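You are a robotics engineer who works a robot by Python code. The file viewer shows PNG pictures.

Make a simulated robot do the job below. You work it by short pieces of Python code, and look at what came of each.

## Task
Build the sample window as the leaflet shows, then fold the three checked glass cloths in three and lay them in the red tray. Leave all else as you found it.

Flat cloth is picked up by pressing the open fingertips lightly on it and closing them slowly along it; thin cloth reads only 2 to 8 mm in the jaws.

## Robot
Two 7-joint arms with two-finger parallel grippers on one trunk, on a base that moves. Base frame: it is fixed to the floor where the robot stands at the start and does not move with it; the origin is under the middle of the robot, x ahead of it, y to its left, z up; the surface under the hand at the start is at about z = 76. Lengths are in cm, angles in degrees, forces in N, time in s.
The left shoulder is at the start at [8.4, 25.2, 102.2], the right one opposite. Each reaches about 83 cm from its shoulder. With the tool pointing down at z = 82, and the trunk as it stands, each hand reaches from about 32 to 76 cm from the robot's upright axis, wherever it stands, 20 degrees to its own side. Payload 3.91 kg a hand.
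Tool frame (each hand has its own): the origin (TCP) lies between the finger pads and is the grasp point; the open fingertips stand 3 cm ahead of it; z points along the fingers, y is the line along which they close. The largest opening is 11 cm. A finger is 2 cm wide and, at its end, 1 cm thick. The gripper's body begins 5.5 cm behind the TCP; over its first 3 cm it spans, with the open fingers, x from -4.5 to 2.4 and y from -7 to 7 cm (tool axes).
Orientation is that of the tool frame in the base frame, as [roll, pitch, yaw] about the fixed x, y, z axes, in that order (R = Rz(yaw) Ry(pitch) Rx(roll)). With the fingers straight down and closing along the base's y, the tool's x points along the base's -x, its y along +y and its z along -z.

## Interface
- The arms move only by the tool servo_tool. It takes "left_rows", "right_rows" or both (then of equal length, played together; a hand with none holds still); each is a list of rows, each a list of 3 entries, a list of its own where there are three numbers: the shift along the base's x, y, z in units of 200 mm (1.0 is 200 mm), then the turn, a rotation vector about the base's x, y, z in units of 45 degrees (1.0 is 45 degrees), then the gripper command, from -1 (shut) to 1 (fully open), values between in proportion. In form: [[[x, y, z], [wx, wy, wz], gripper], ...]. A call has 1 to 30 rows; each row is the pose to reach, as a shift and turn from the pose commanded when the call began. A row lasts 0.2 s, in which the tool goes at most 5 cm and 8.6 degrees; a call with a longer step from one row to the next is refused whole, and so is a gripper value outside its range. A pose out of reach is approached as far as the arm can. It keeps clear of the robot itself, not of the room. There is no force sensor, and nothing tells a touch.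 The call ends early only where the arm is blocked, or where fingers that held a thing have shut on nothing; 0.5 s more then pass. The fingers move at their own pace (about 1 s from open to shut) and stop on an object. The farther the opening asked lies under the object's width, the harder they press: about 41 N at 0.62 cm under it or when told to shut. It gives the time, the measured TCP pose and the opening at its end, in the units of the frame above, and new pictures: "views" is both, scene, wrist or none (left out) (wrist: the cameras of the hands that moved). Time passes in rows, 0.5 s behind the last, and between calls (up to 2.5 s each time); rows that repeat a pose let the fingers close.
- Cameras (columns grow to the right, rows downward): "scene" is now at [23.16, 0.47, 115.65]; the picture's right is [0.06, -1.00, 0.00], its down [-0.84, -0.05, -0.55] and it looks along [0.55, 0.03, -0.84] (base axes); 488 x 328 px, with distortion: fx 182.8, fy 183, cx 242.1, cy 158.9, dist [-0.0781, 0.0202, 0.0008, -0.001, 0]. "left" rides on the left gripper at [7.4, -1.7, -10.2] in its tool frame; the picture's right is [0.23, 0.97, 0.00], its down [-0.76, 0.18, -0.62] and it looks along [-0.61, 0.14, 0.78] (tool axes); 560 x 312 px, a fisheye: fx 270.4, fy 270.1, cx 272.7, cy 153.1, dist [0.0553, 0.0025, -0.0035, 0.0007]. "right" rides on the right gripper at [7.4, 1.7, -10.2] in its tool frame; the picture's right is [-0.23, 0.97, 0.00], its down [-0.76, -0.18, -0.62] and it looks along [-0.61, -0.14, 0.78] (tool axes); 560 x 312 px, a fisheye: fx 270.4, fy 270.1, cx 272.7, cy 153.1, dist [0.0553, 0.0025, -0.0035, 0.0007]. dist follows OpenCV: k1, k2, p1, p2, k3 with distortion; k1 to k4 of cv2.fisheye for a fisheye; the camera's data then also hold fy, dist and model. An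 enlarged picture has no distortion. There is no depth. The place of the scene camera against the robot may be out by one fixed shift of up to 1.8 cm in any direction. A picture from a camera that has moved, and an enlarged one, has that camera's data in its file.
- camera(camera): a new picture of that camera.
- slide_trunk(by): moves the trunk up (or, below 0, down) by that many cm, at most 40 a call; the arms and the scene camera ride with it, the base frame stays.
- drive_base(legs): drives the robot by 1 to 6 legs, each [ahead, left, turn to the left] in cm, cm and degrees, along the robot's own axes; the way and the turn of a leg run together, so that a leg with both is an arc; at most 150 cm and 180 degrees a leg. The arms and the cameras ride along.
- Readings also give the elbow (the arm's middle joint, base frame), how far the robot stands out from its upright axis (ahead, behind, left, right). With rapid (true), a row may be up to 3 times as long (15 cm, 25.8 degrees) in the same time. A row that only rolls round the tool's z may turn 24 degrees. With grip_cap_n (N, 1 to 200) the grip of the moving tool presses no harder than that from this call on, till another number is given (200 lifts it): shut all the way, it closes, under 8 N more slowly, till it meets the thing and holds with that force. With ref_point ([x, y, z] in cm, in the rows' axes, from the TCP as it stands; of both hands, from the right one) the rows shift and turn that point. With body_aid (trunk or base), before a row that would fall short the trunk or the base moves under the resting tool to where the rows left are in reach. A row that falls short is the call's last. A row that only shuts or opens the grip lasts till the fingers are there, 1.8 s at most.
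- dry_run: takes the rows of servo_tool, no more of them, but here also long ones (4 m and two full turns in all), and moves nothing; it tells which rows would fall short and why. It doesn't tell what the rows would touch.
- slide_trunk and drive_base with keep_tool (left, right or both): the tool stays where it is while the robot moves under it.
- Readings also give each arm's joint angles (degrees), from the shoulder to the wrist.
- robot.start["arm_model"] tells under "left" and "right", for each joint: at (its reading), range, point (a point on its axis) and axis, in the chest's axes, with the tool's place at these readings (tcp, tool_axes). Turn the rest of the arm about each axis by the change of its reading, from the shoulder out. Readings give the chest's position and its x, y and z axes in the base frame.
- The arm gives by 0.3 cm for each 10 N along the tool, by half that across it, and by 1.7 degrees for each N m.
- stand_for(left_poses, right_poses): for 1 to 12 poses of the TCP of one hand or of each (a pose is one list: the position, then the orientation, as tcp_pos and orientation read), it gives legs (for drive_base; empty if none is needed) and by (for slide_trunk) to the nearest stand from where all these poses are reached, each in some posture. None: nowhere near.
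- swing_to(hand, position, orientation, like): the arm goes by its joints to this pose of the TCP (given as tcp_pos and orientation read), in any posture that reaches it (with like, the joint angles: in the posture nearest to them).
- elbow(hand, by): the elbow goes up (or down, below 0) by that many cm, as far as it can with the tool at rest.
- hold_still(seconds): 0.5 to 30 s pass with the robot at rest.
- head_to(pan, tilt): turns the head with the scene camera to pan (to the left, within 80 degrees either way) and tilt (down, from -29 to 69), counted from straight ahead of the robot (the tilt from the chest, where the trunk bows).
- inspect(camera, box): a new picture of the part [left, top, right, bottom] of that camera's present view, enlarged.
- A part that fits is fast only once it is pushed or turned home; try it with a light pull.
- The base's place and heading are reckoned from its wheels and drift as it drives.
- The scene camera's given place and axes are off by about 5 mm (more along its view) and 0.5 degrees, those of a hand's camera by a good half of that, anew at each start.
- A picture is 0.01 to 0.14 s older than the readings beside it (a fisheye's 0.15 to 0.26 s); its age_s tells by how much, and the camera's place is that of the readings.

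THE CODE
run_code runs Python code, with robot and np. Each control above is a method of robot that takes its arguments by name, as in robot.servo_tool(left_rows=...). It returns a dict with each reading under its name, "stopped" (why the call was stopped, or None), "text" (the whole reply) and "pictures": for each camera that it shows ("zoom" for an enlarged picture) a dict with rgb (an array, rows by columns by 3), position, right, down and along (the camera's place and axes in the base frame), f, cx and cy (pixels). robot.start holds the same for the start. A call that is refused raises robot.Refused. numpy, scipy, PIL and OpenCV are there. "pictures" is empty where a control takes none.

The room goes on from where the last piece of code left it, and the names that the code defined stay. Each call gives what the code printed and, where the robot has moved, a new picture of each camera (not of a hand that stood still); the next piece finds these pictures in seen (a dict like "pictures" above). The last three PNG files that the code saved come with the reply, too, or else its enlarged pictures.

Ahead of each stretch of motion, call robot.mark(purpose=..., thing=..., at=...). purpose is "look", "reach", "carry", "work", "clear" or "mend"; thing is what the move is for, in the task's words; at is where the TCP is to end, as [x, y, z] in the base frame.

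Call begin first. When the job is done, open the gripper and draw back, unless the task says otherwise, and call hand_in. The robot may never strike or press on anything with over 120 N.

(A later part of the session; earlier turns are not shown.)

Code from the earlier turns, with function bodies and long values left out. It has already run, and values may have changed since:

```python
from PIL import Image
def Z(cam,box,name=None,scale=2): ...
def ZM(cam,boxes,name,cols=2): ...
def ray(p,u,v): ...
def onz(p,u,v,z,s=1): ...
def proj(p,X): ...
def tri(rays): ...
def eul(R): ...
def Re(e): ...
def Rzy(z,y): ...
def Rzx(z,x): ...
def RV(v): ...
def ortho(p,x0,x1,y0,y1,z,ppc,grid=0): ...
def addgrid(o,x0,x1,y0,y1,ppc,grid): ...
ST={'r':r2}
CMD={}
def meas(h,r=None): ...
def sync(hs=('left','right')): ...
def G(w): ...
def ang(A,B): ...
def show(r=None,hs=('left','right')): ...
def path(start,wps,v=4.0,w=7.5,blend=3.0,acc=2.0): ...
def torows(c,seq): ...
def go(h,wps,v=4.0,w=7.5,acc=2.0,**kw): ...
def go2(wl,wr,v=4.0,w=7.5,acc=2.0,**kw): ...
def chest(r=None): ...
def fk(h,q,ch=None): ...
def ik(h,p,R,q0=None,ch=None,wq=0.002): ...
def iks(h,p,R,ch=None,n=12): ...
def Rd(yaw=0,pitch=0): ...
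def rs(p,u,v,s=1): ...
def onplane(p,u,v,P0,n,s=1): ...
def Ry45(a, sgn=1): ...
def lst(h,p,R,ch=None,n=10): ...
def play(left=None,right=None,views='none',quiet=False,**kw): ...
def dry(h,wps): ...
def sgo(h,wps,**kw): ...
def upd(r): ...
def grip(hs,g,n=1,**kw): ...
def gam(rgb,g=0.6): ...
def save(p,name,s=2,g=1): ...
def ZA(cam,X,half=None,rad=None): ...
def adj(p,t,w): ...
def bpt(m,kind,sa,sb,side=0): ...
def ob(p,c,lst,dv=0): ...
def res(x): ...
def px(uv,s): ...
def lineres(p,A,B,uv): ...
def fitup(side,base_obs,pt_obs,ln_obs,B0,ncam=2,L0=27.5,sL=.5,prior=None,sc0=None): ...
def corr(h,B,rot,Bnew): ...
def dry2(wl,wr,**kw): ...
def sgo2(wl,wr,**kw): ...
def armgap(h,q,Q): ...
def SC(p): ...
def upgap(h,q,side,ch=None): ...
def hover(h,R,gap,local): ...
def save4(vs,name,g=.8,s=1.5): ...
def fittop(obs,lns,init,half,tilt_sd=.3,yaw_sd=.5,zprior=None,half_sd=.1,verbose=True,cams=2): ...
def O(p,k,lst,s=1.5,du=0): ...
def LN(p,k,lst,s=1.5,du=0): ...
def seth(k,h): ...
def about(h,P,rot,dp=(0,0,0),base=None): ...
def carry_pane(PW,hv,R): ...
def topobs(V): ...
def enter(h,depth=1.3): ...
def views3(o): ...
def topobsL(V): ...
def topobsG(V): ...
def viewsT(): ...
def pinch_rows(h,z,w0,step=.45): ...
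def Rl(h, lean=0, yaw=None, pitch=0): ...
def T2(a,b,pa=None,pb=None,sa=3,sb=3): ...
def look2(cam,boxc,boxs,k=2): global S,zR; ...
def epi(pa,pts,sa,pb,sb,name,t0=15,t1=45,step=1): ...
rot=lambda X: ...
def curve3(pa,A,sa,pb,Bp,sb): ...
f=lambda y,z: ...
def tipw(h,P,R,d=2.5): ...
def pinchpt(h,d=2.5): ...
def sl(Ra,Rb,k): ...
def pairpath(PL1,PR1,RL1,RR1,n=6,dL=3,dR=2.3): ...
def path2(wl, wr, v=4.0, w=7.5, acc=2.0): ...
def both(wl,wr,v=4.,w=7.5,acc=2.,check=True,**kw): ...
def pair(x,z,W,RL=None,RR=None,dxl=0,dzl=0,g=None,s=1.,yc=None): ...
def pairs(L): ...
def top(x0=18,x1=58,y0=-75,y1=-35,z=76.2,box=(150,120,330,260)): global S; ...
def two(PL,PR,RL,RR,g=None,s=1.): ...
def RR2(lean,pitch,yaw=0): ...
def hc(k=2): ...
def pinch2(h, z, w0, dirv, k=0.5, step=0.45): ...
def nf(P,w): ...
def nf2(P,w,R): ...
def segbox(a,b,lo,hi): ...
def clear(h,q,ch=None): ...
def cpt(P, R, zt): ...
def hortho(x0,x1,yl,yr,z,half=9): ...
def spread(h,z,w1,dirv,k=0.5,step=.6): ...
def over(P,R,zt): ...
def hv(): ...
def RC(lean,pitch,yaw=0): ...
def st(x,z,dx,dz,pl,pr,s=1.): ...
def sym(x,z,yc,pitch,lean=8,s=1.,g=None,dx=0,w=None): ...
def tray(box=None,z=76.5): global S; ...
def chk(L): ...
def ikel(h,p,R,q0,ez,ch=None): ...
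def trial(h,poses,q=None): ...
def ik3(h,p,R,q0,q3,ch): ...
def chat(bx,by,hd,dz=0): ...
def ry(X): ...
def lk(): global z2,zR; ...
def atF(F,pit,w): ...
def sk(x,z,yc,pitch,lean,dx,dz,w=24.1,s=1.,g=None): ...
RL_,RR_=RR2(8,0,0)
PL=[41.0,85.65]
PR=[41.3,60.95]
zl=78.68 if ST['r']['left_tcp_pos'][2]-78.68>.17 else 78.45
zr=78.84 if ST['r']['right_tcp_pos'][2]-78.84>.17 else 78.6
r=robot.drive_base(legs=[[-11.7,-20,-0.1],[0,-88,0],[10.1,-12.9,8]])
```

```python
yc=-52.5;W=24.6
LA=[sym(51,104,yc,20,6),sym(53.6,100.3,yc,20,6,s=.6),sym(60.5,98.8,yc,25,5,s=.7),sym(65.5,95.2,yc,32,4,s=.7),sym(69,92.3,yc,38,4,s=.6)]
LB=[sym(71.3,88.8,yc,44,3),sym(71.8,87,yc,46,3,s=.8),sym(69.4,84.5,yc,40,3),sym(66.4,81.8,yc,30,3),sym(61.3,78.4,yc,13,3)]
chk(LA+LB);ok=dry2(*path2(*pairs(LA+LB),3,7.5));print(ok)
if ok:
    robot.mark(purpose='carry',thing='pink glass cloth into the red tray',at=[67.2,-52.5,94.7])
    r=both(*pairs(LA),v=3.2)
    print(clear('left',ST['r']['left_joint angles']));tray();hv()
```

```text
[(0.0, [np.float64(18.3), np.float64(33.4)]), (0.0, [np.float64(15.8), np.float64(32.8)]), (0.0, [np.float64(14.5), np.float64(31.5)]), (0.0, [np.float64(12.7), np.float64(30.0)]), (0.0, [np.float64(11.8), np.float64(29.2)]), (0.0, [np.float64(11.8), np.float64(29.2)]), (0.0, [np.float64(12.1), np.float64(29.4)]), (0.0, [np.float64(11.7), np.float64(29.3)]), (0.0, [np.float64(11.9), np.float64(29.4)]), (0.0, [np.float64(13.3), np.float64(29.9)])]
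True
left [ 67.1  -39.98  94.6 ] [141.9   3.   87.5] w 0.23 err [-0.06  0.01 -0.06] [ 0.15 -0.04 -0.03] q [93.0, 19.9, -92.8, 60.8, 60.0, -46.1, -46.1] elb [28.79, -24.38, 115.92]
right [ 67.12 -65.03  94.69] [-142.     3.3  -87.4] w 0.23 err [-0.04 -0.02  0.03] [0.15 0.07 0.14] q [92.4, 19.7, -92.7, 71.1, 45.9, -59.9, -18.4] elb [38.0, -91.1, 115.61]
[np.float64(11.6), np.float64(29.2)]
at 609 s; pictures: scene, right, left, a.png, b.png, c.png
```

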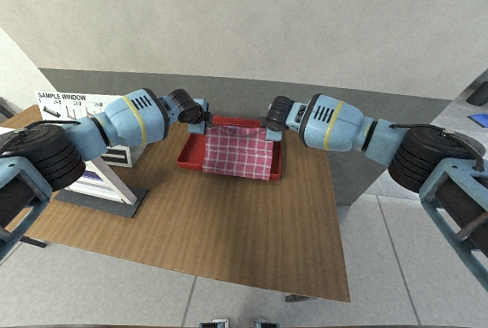

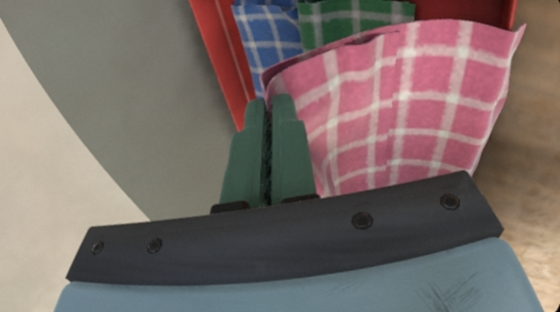

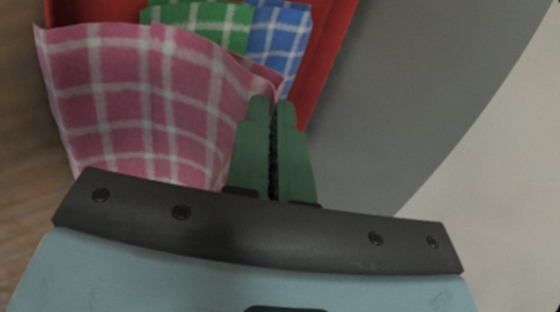

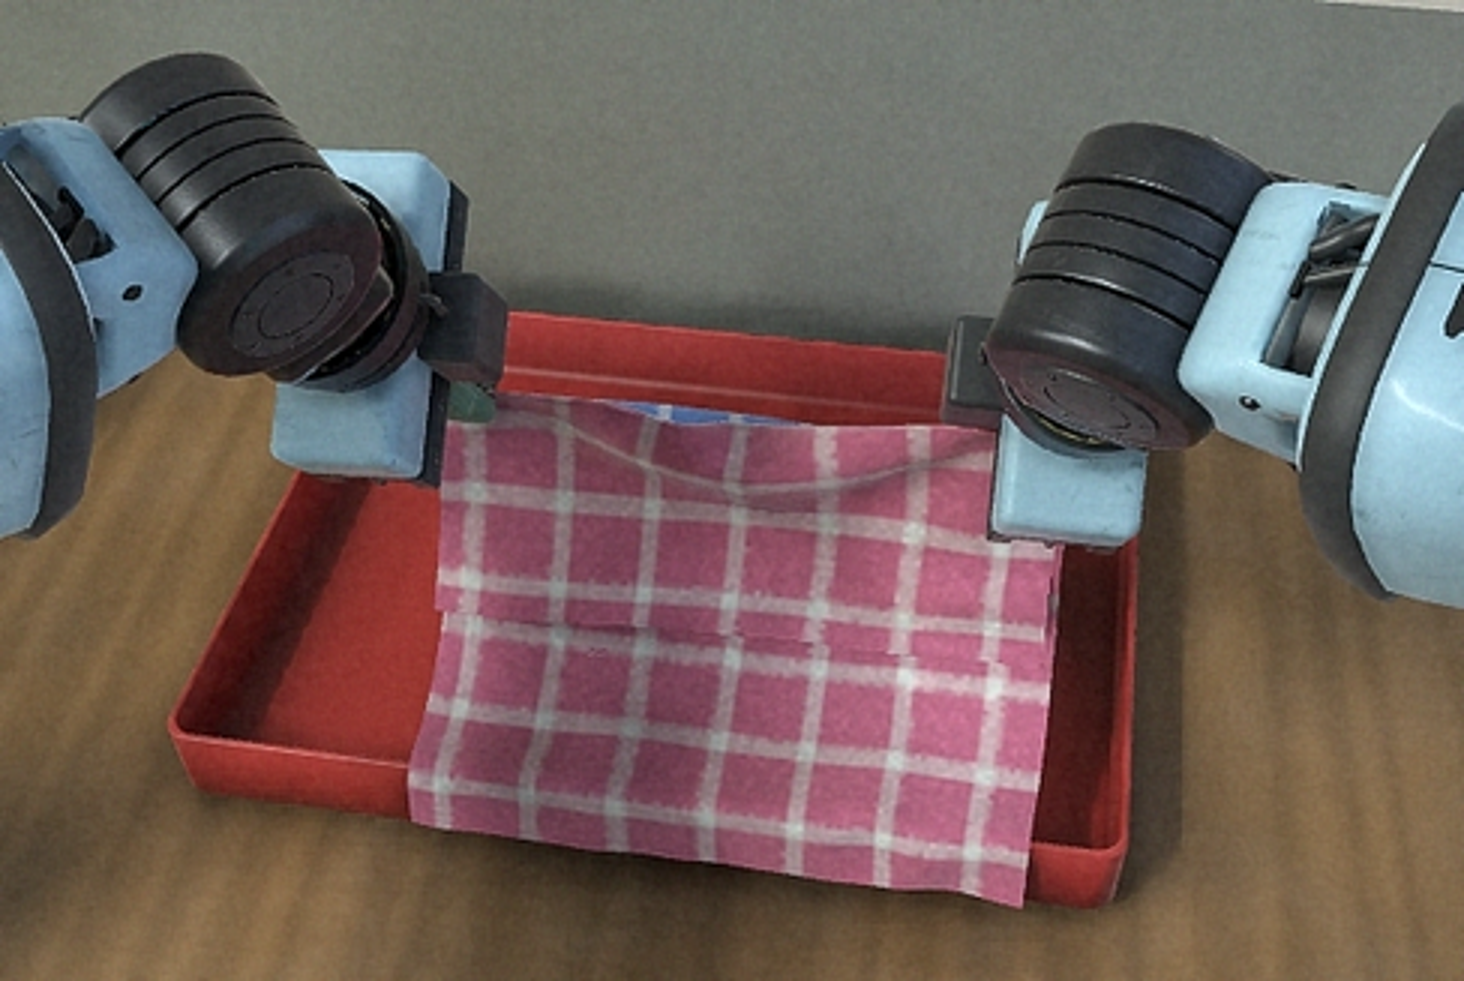

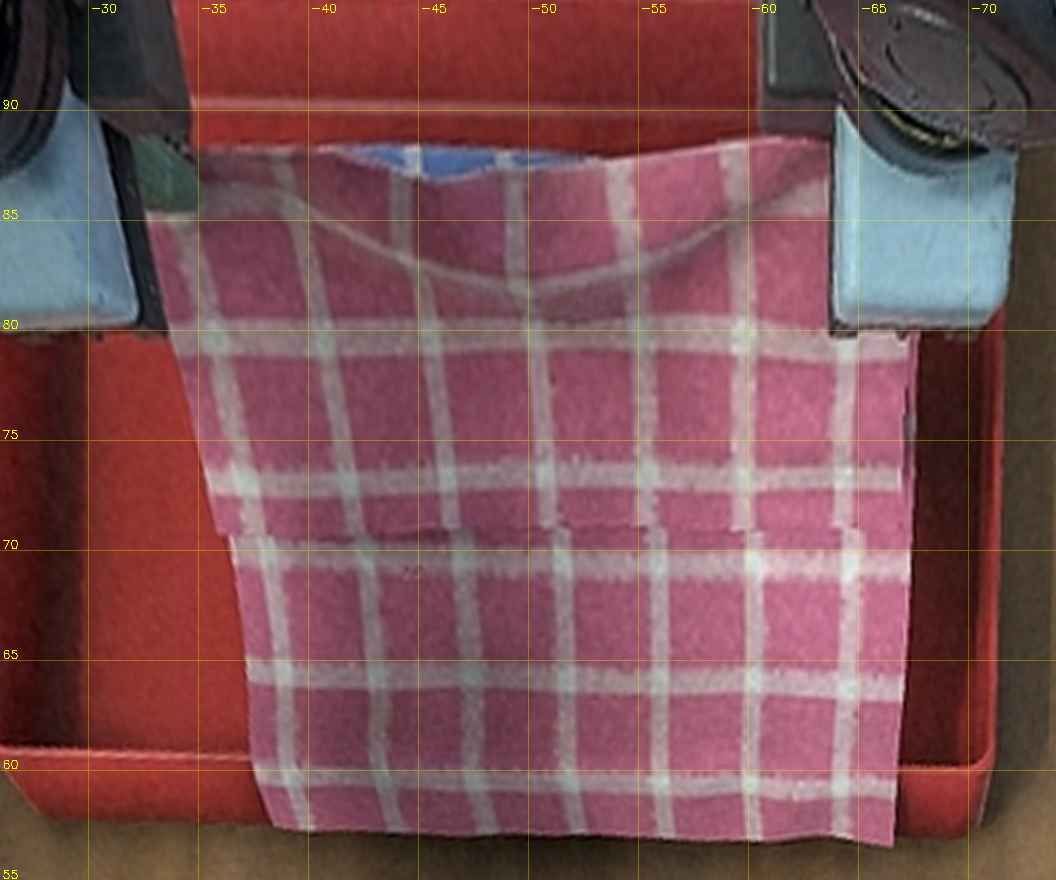

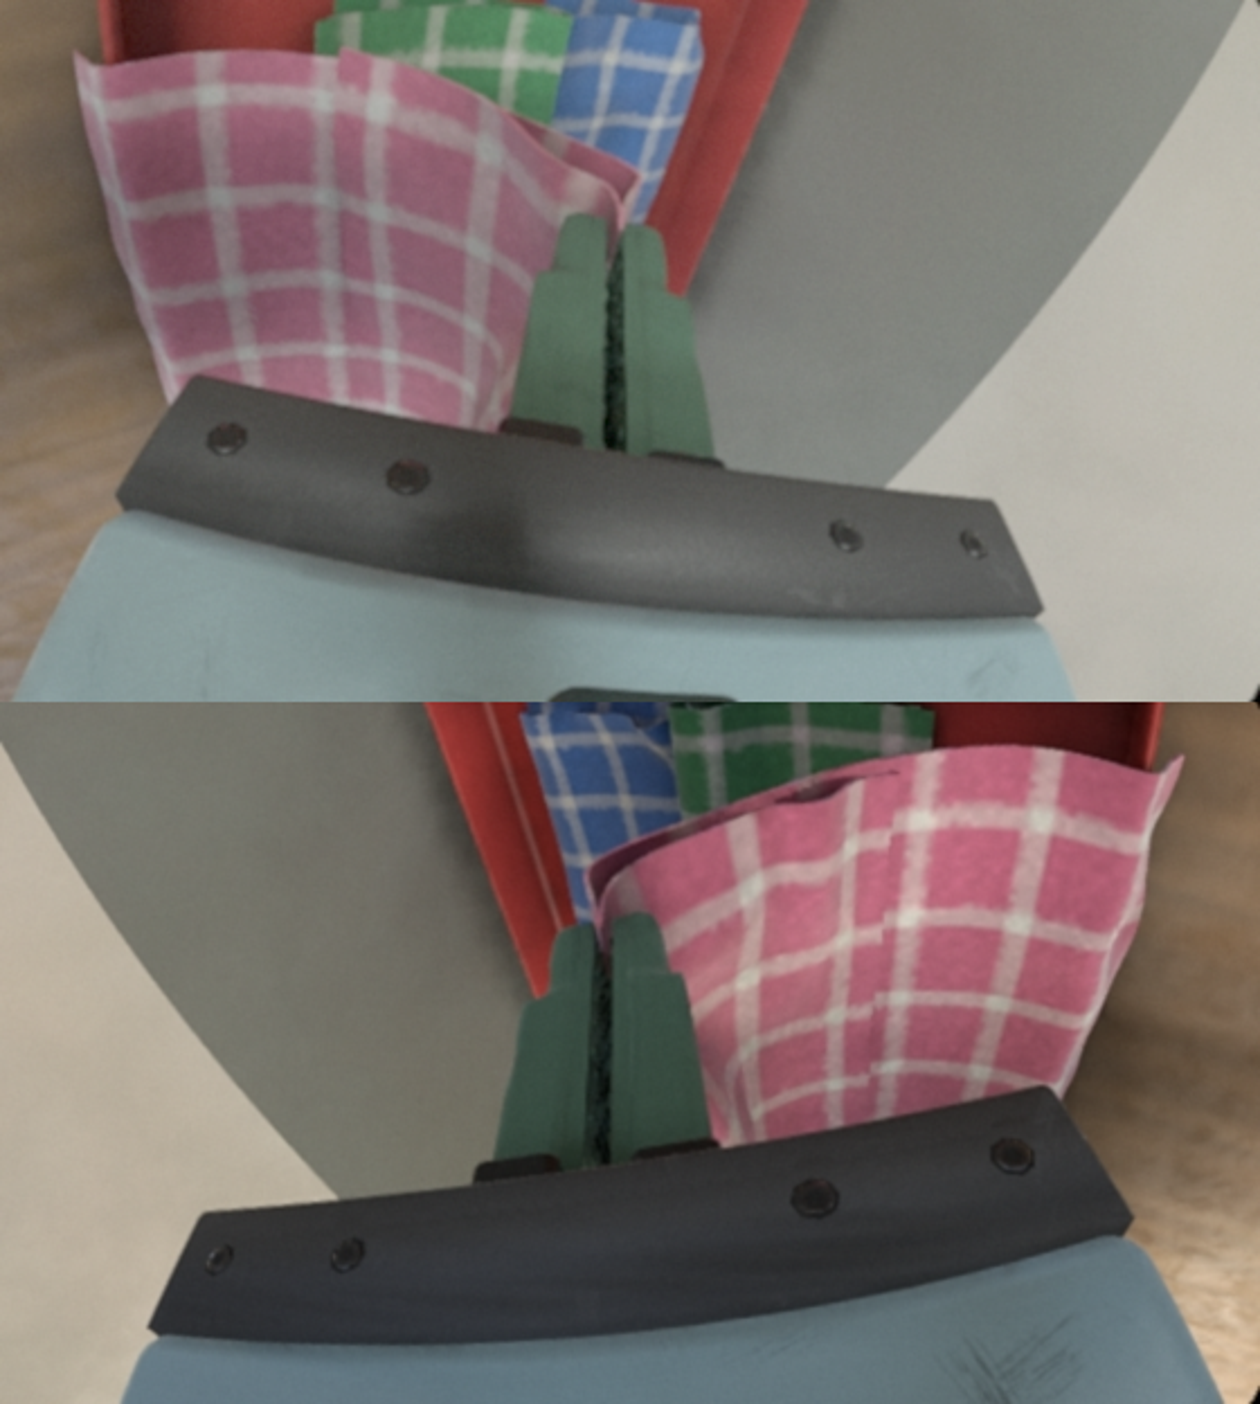

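```python
r=both(*pairs([sym(70.6,92.7,yc,40,4)]),v=1.2)
tray();hv()
```

```text
left [ 68.63 -39.96  95.03] [140.    3.1  87.4] w 0.23 err [-0.05  0.03  0.04] [-0.03  0.07 -0.03] q [92.8, 17.9, -92.0, 56.3, 60.3, -43.9, -48.3] elb [29.2, -25.52, 115.8]
right [ 68.62 -65.06  95.04] [-140.     3.1  -87.3] w 0.23 err [-0.06 -0.05  0.05] [0.03 0.07 0.13] q [92.4, 18.6, -92.6, 67.9, 44.6, -58.0, -19.3] elb [38.11, -90.5, 115.6]
at 612 s; pictures: scene, right, left, a.png, b.png, c.png
```

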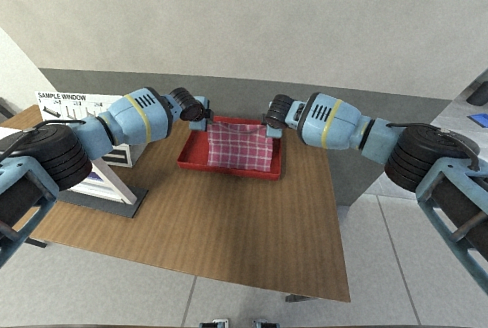

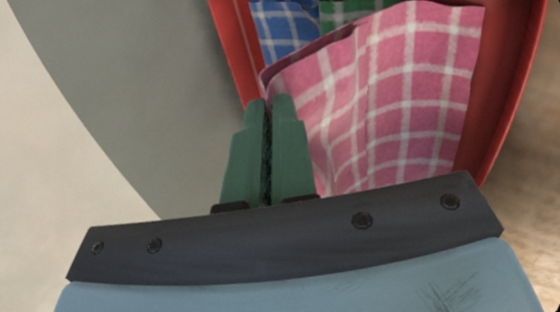

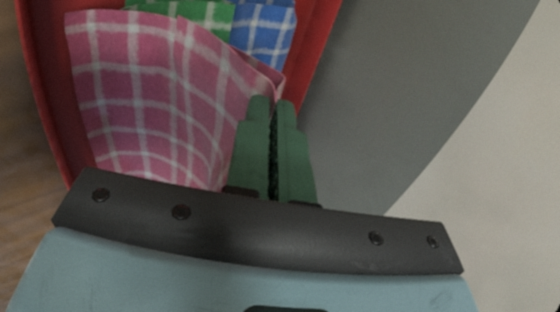

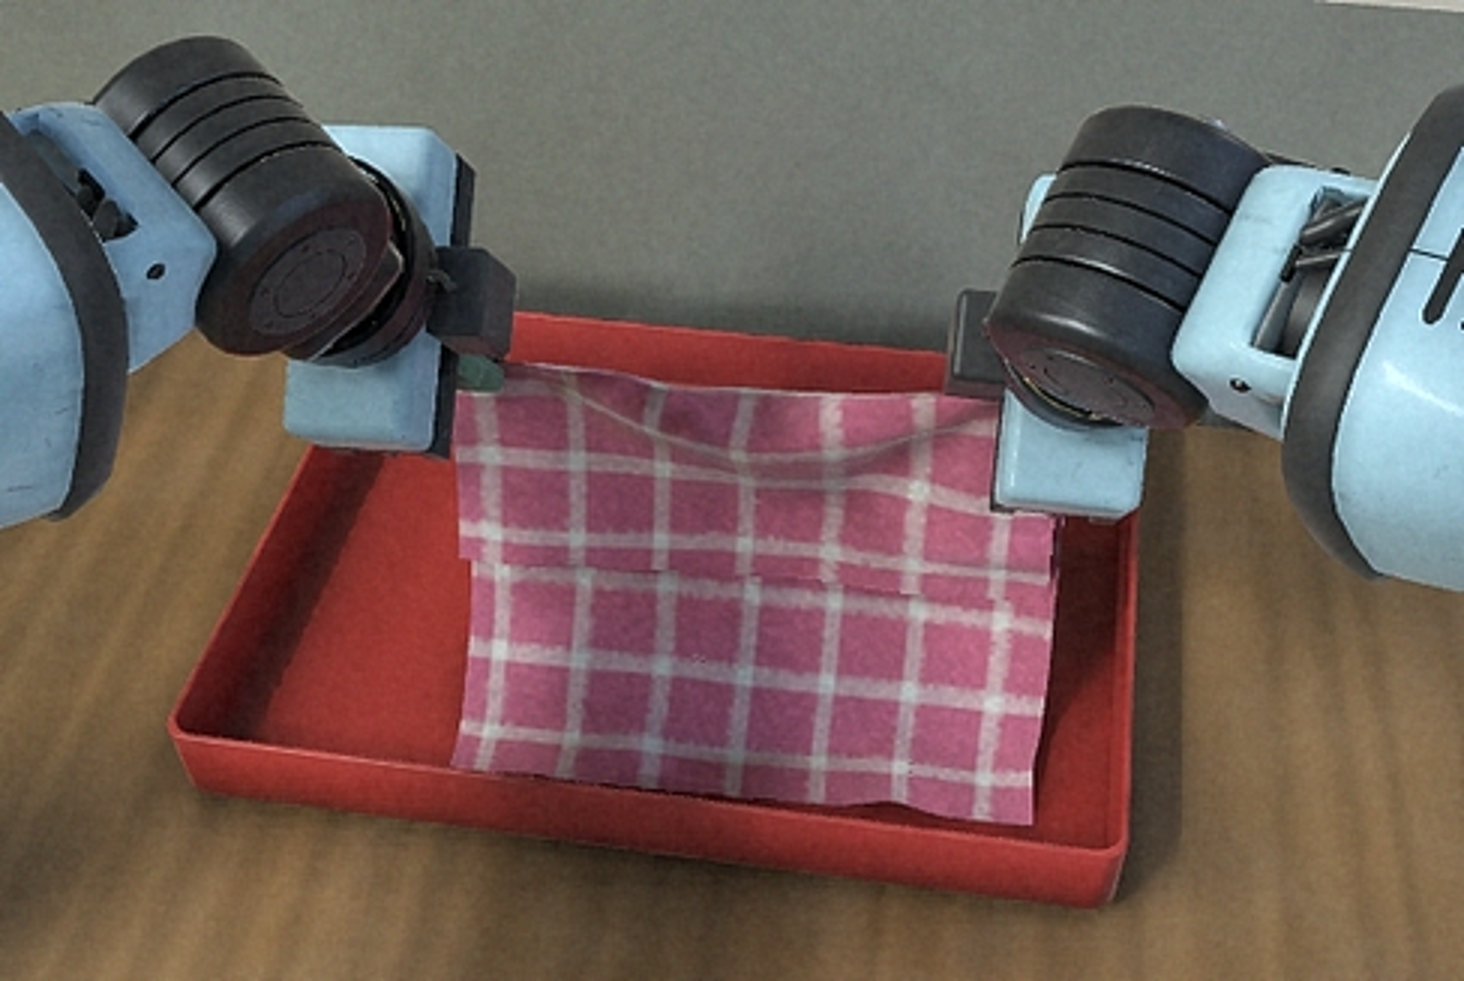

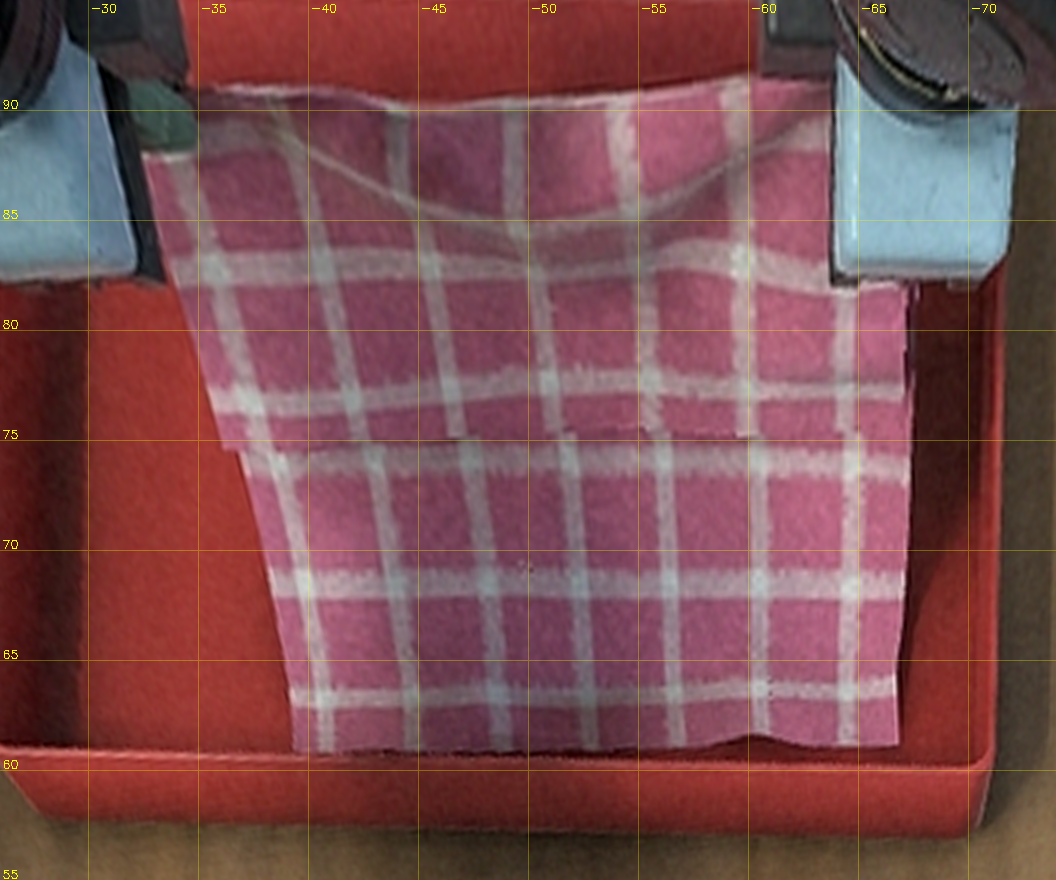

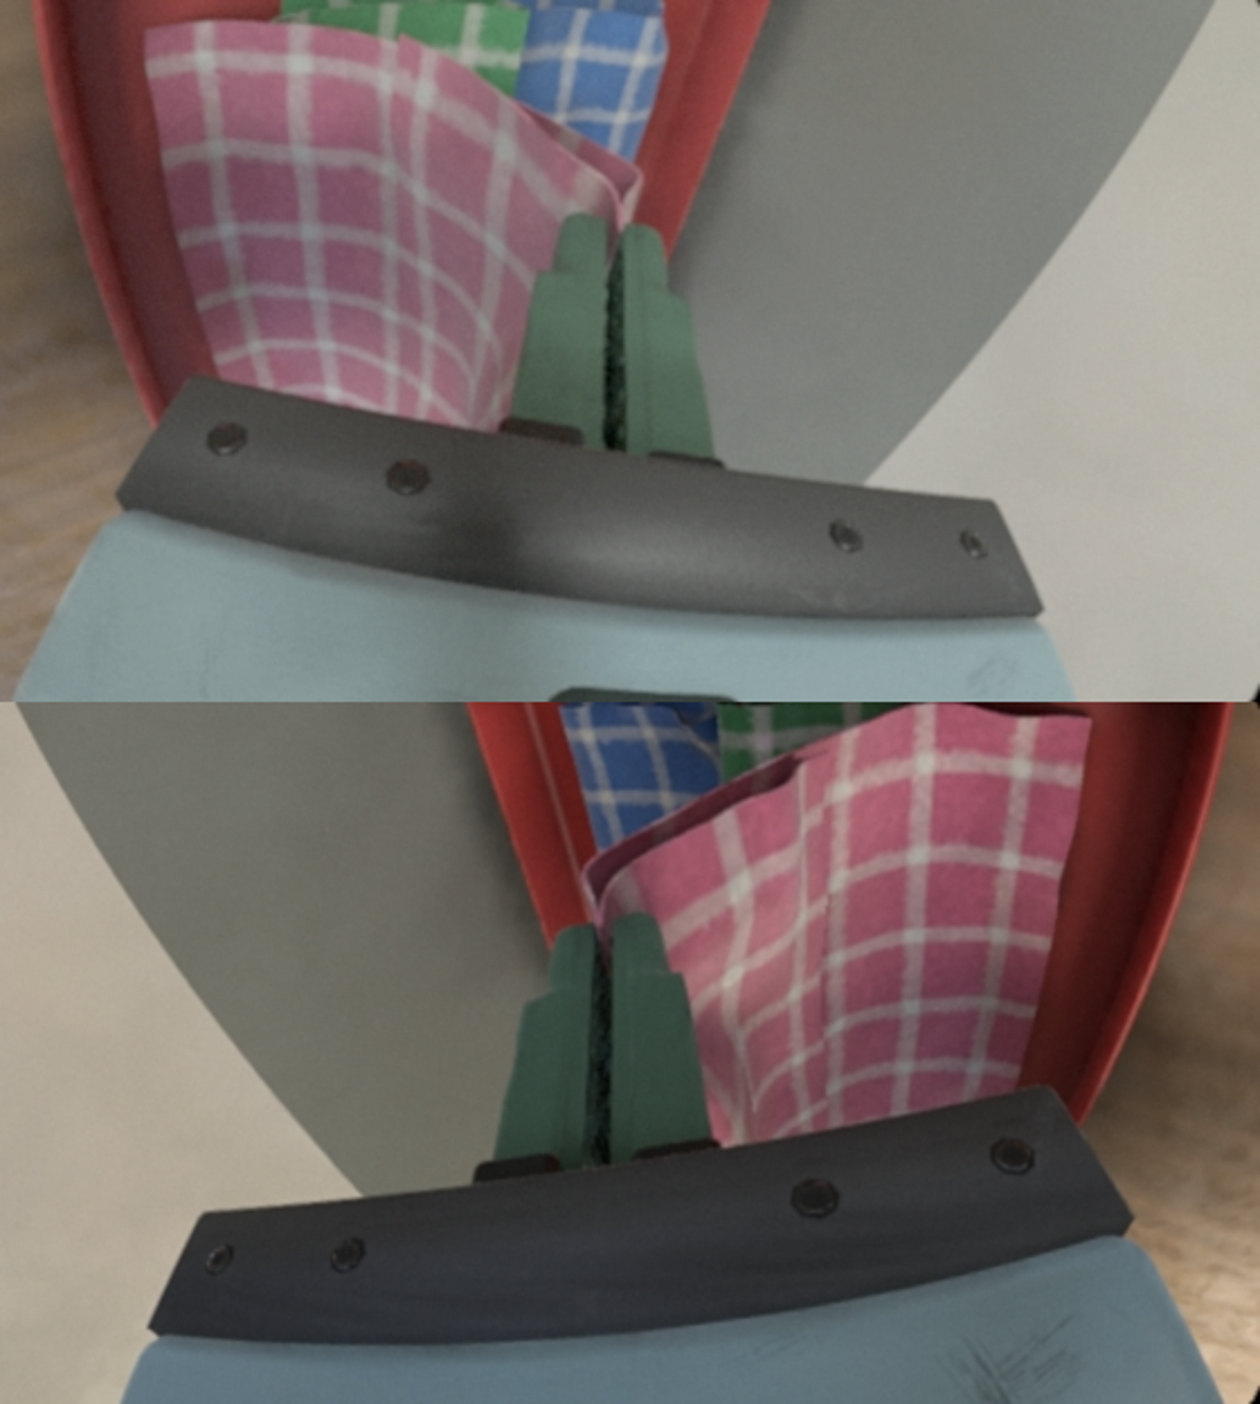

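```python
robot.mark(purpose='work',thing='pink glass cloth: fold it in three in the red tray',at=[61.4,-52.5,81.4])
L=[sym(72.2,89.8,yc,44,3),sym(72.9,87.5,yc,46,3,s=.8),sym(70.5,85,yc,40,3),sym(67.5,82.3,yc,31,3),sym(64.4,80.2,yc,22,3),sym(62.2,78.5,yc,16,3,s=.8)]
c=chk(L)
r=both(*pairs(L),v=2.2)
print(clear('left',ST['r']['left_joint angles']));tray();hc()
```

```text
[(0.0, [np.float64(12.4), np.float64(29.4)]), (0.0, [np.float64(13.0), np.float64(29.7)]), (0.0, [np.float64(12.5), np.float64(29.5)]), (0.0, [np.float64(12.6), np.float64(29.6)]), (0.0, [np.float64(12.8), np.float64(29.7)]), (0.0, [np.float64(13.2), np.float64(29.9)])]
left [ 61.28 -40.07  81.36] [163.8   3.   89.2] w 0.23 err [-0.09 -0.03 -0.02] [-0.12 -0.18  0.04] q [83.1, 11.2, -91.9, 42.1, 75.0, -54.4, -63.0] elb [28.68, -29.49, 110.5]
right [ 61.27 -64.9   81.38] [-164.2    2.6  -89.3] w 0.23 err [-0.1   0.06  0.  ] [-0.29  0.22 -0.12] q [81.6, 12.6, -91.0, 55.1, 61.9, -61.0, -32.3] elb [36.31, -87.29, 109.69]
[np.float64(13.1), np.float64(29.9)]
at 615 s; pictures: scene, right, left, a.png, b.png, c.png
```

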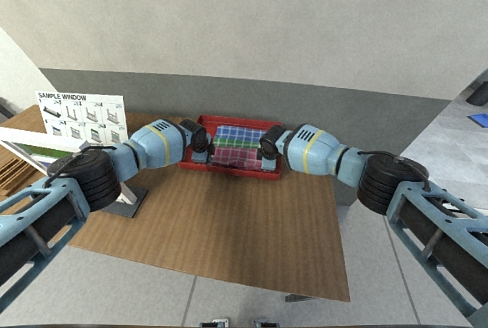

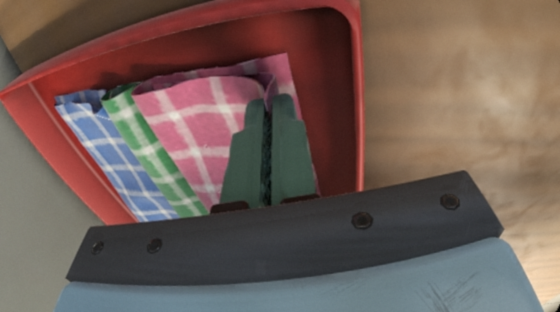

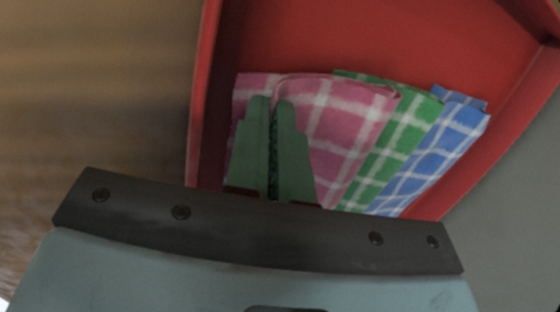

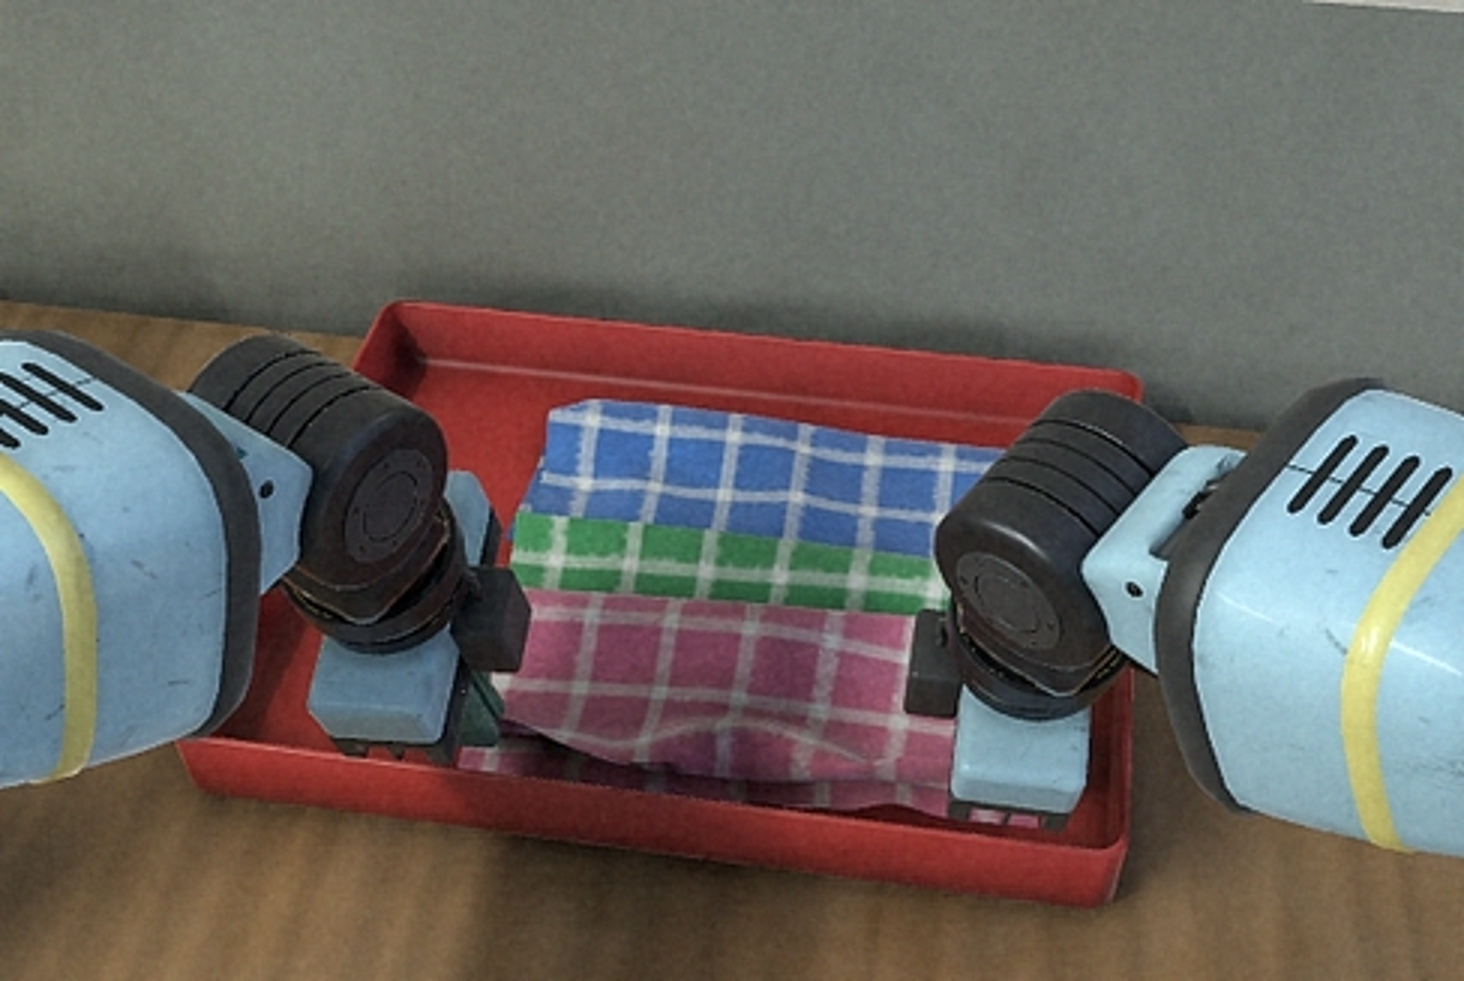

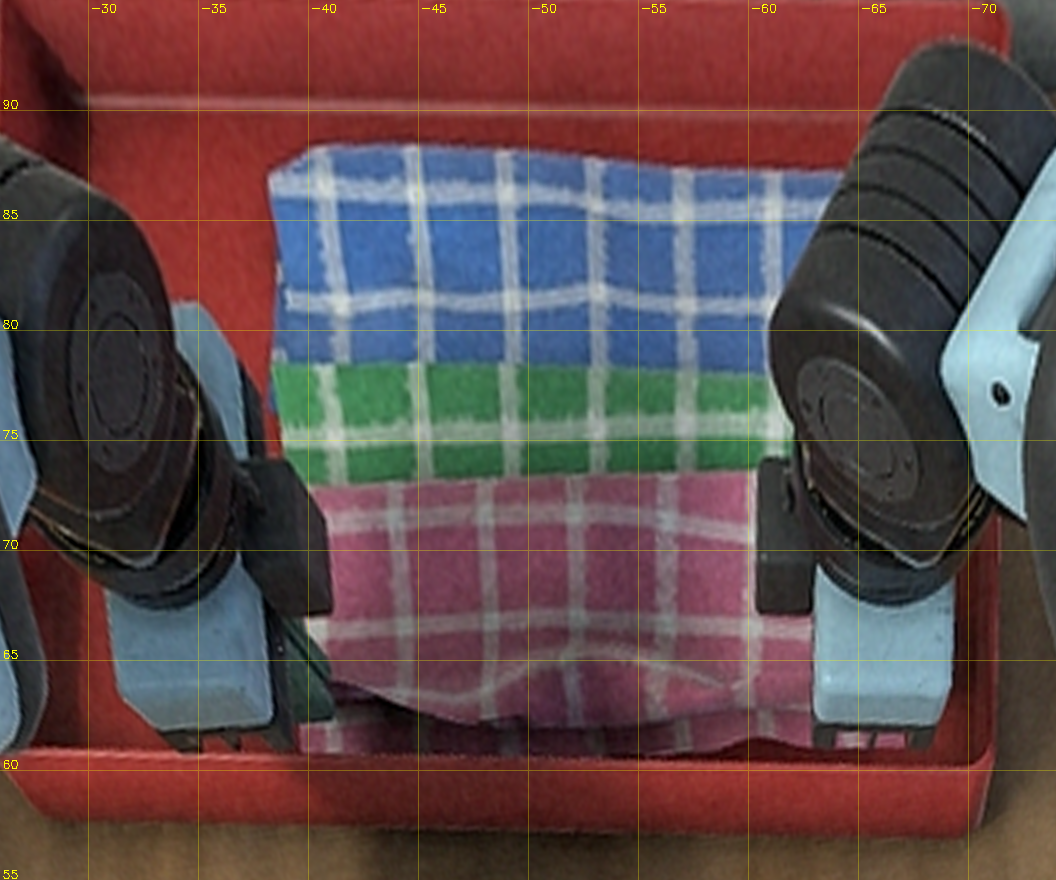

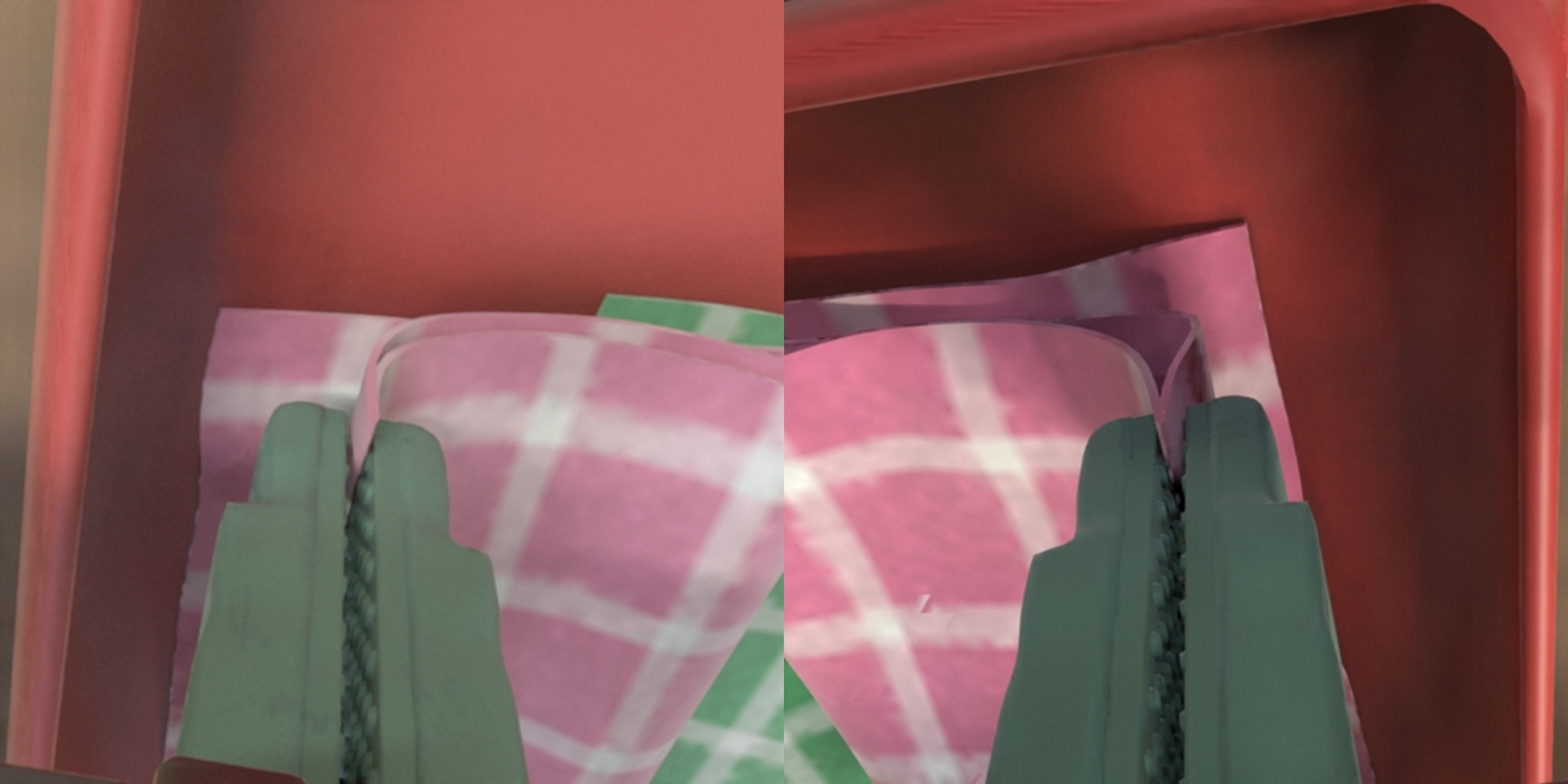

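```python
robot.mark(purpose='clear',thing='pink glass cloth',at=[56,-52.5,103])
L=[sym(62.1,78.6,yc,16,3,g=G(1.6),s=.03),sym(60.6,79.5,yc,16,3,s=.5),sym(60.2,81.5,yc,16,3,s=.7),sym(59.5,86,yc,18,4),sym(56,100,yc,20,10,w=31,g=G(5))]
c=chk(L)
r=both(*pairs(L),v=3.2)
print(clear('left',ST['r']['left_joint angles']));tray();hv()
```

```text
[(0.0, [np.float64(13.1), np.float64(29.9)]), (0.0, [np.float64(11.4), np.float64(29.3)]), (0.0, [np.float64(10.7), np.float64(29.0)]), (0.0, [np.float64(10.0), np.float64(28.7)]), (0.0, [np.float64(13.7), np.float64(28.9)])]
left [ 54.92 -36.53 102.75] [159.8   9.2  86.6] w 5.02 err [-0.07 -0.05 -0.03] [0.2  0.07 0.04] q [100.0, 38.8, -86.8, 88.5, 80.3, -68.7, -48.9] elb [23.6, -15.0, 120.6]
right [ 54.93 -68.49 102.77] [-159.6    9.3  -86.6] w 5.02 err [-0.06  0.03 -0.01] [-0.08 -0.12 -0.07] q [97.5, 35.7, -84.3, 100.4, 68.2, -76.8, -18.1] elb [36.2, -100.01, 119.4]
[np.float64(13.9), np.float64(29.0)]
at 618 s; pictures: scene, right, left, a.png, b.png, c.png
```

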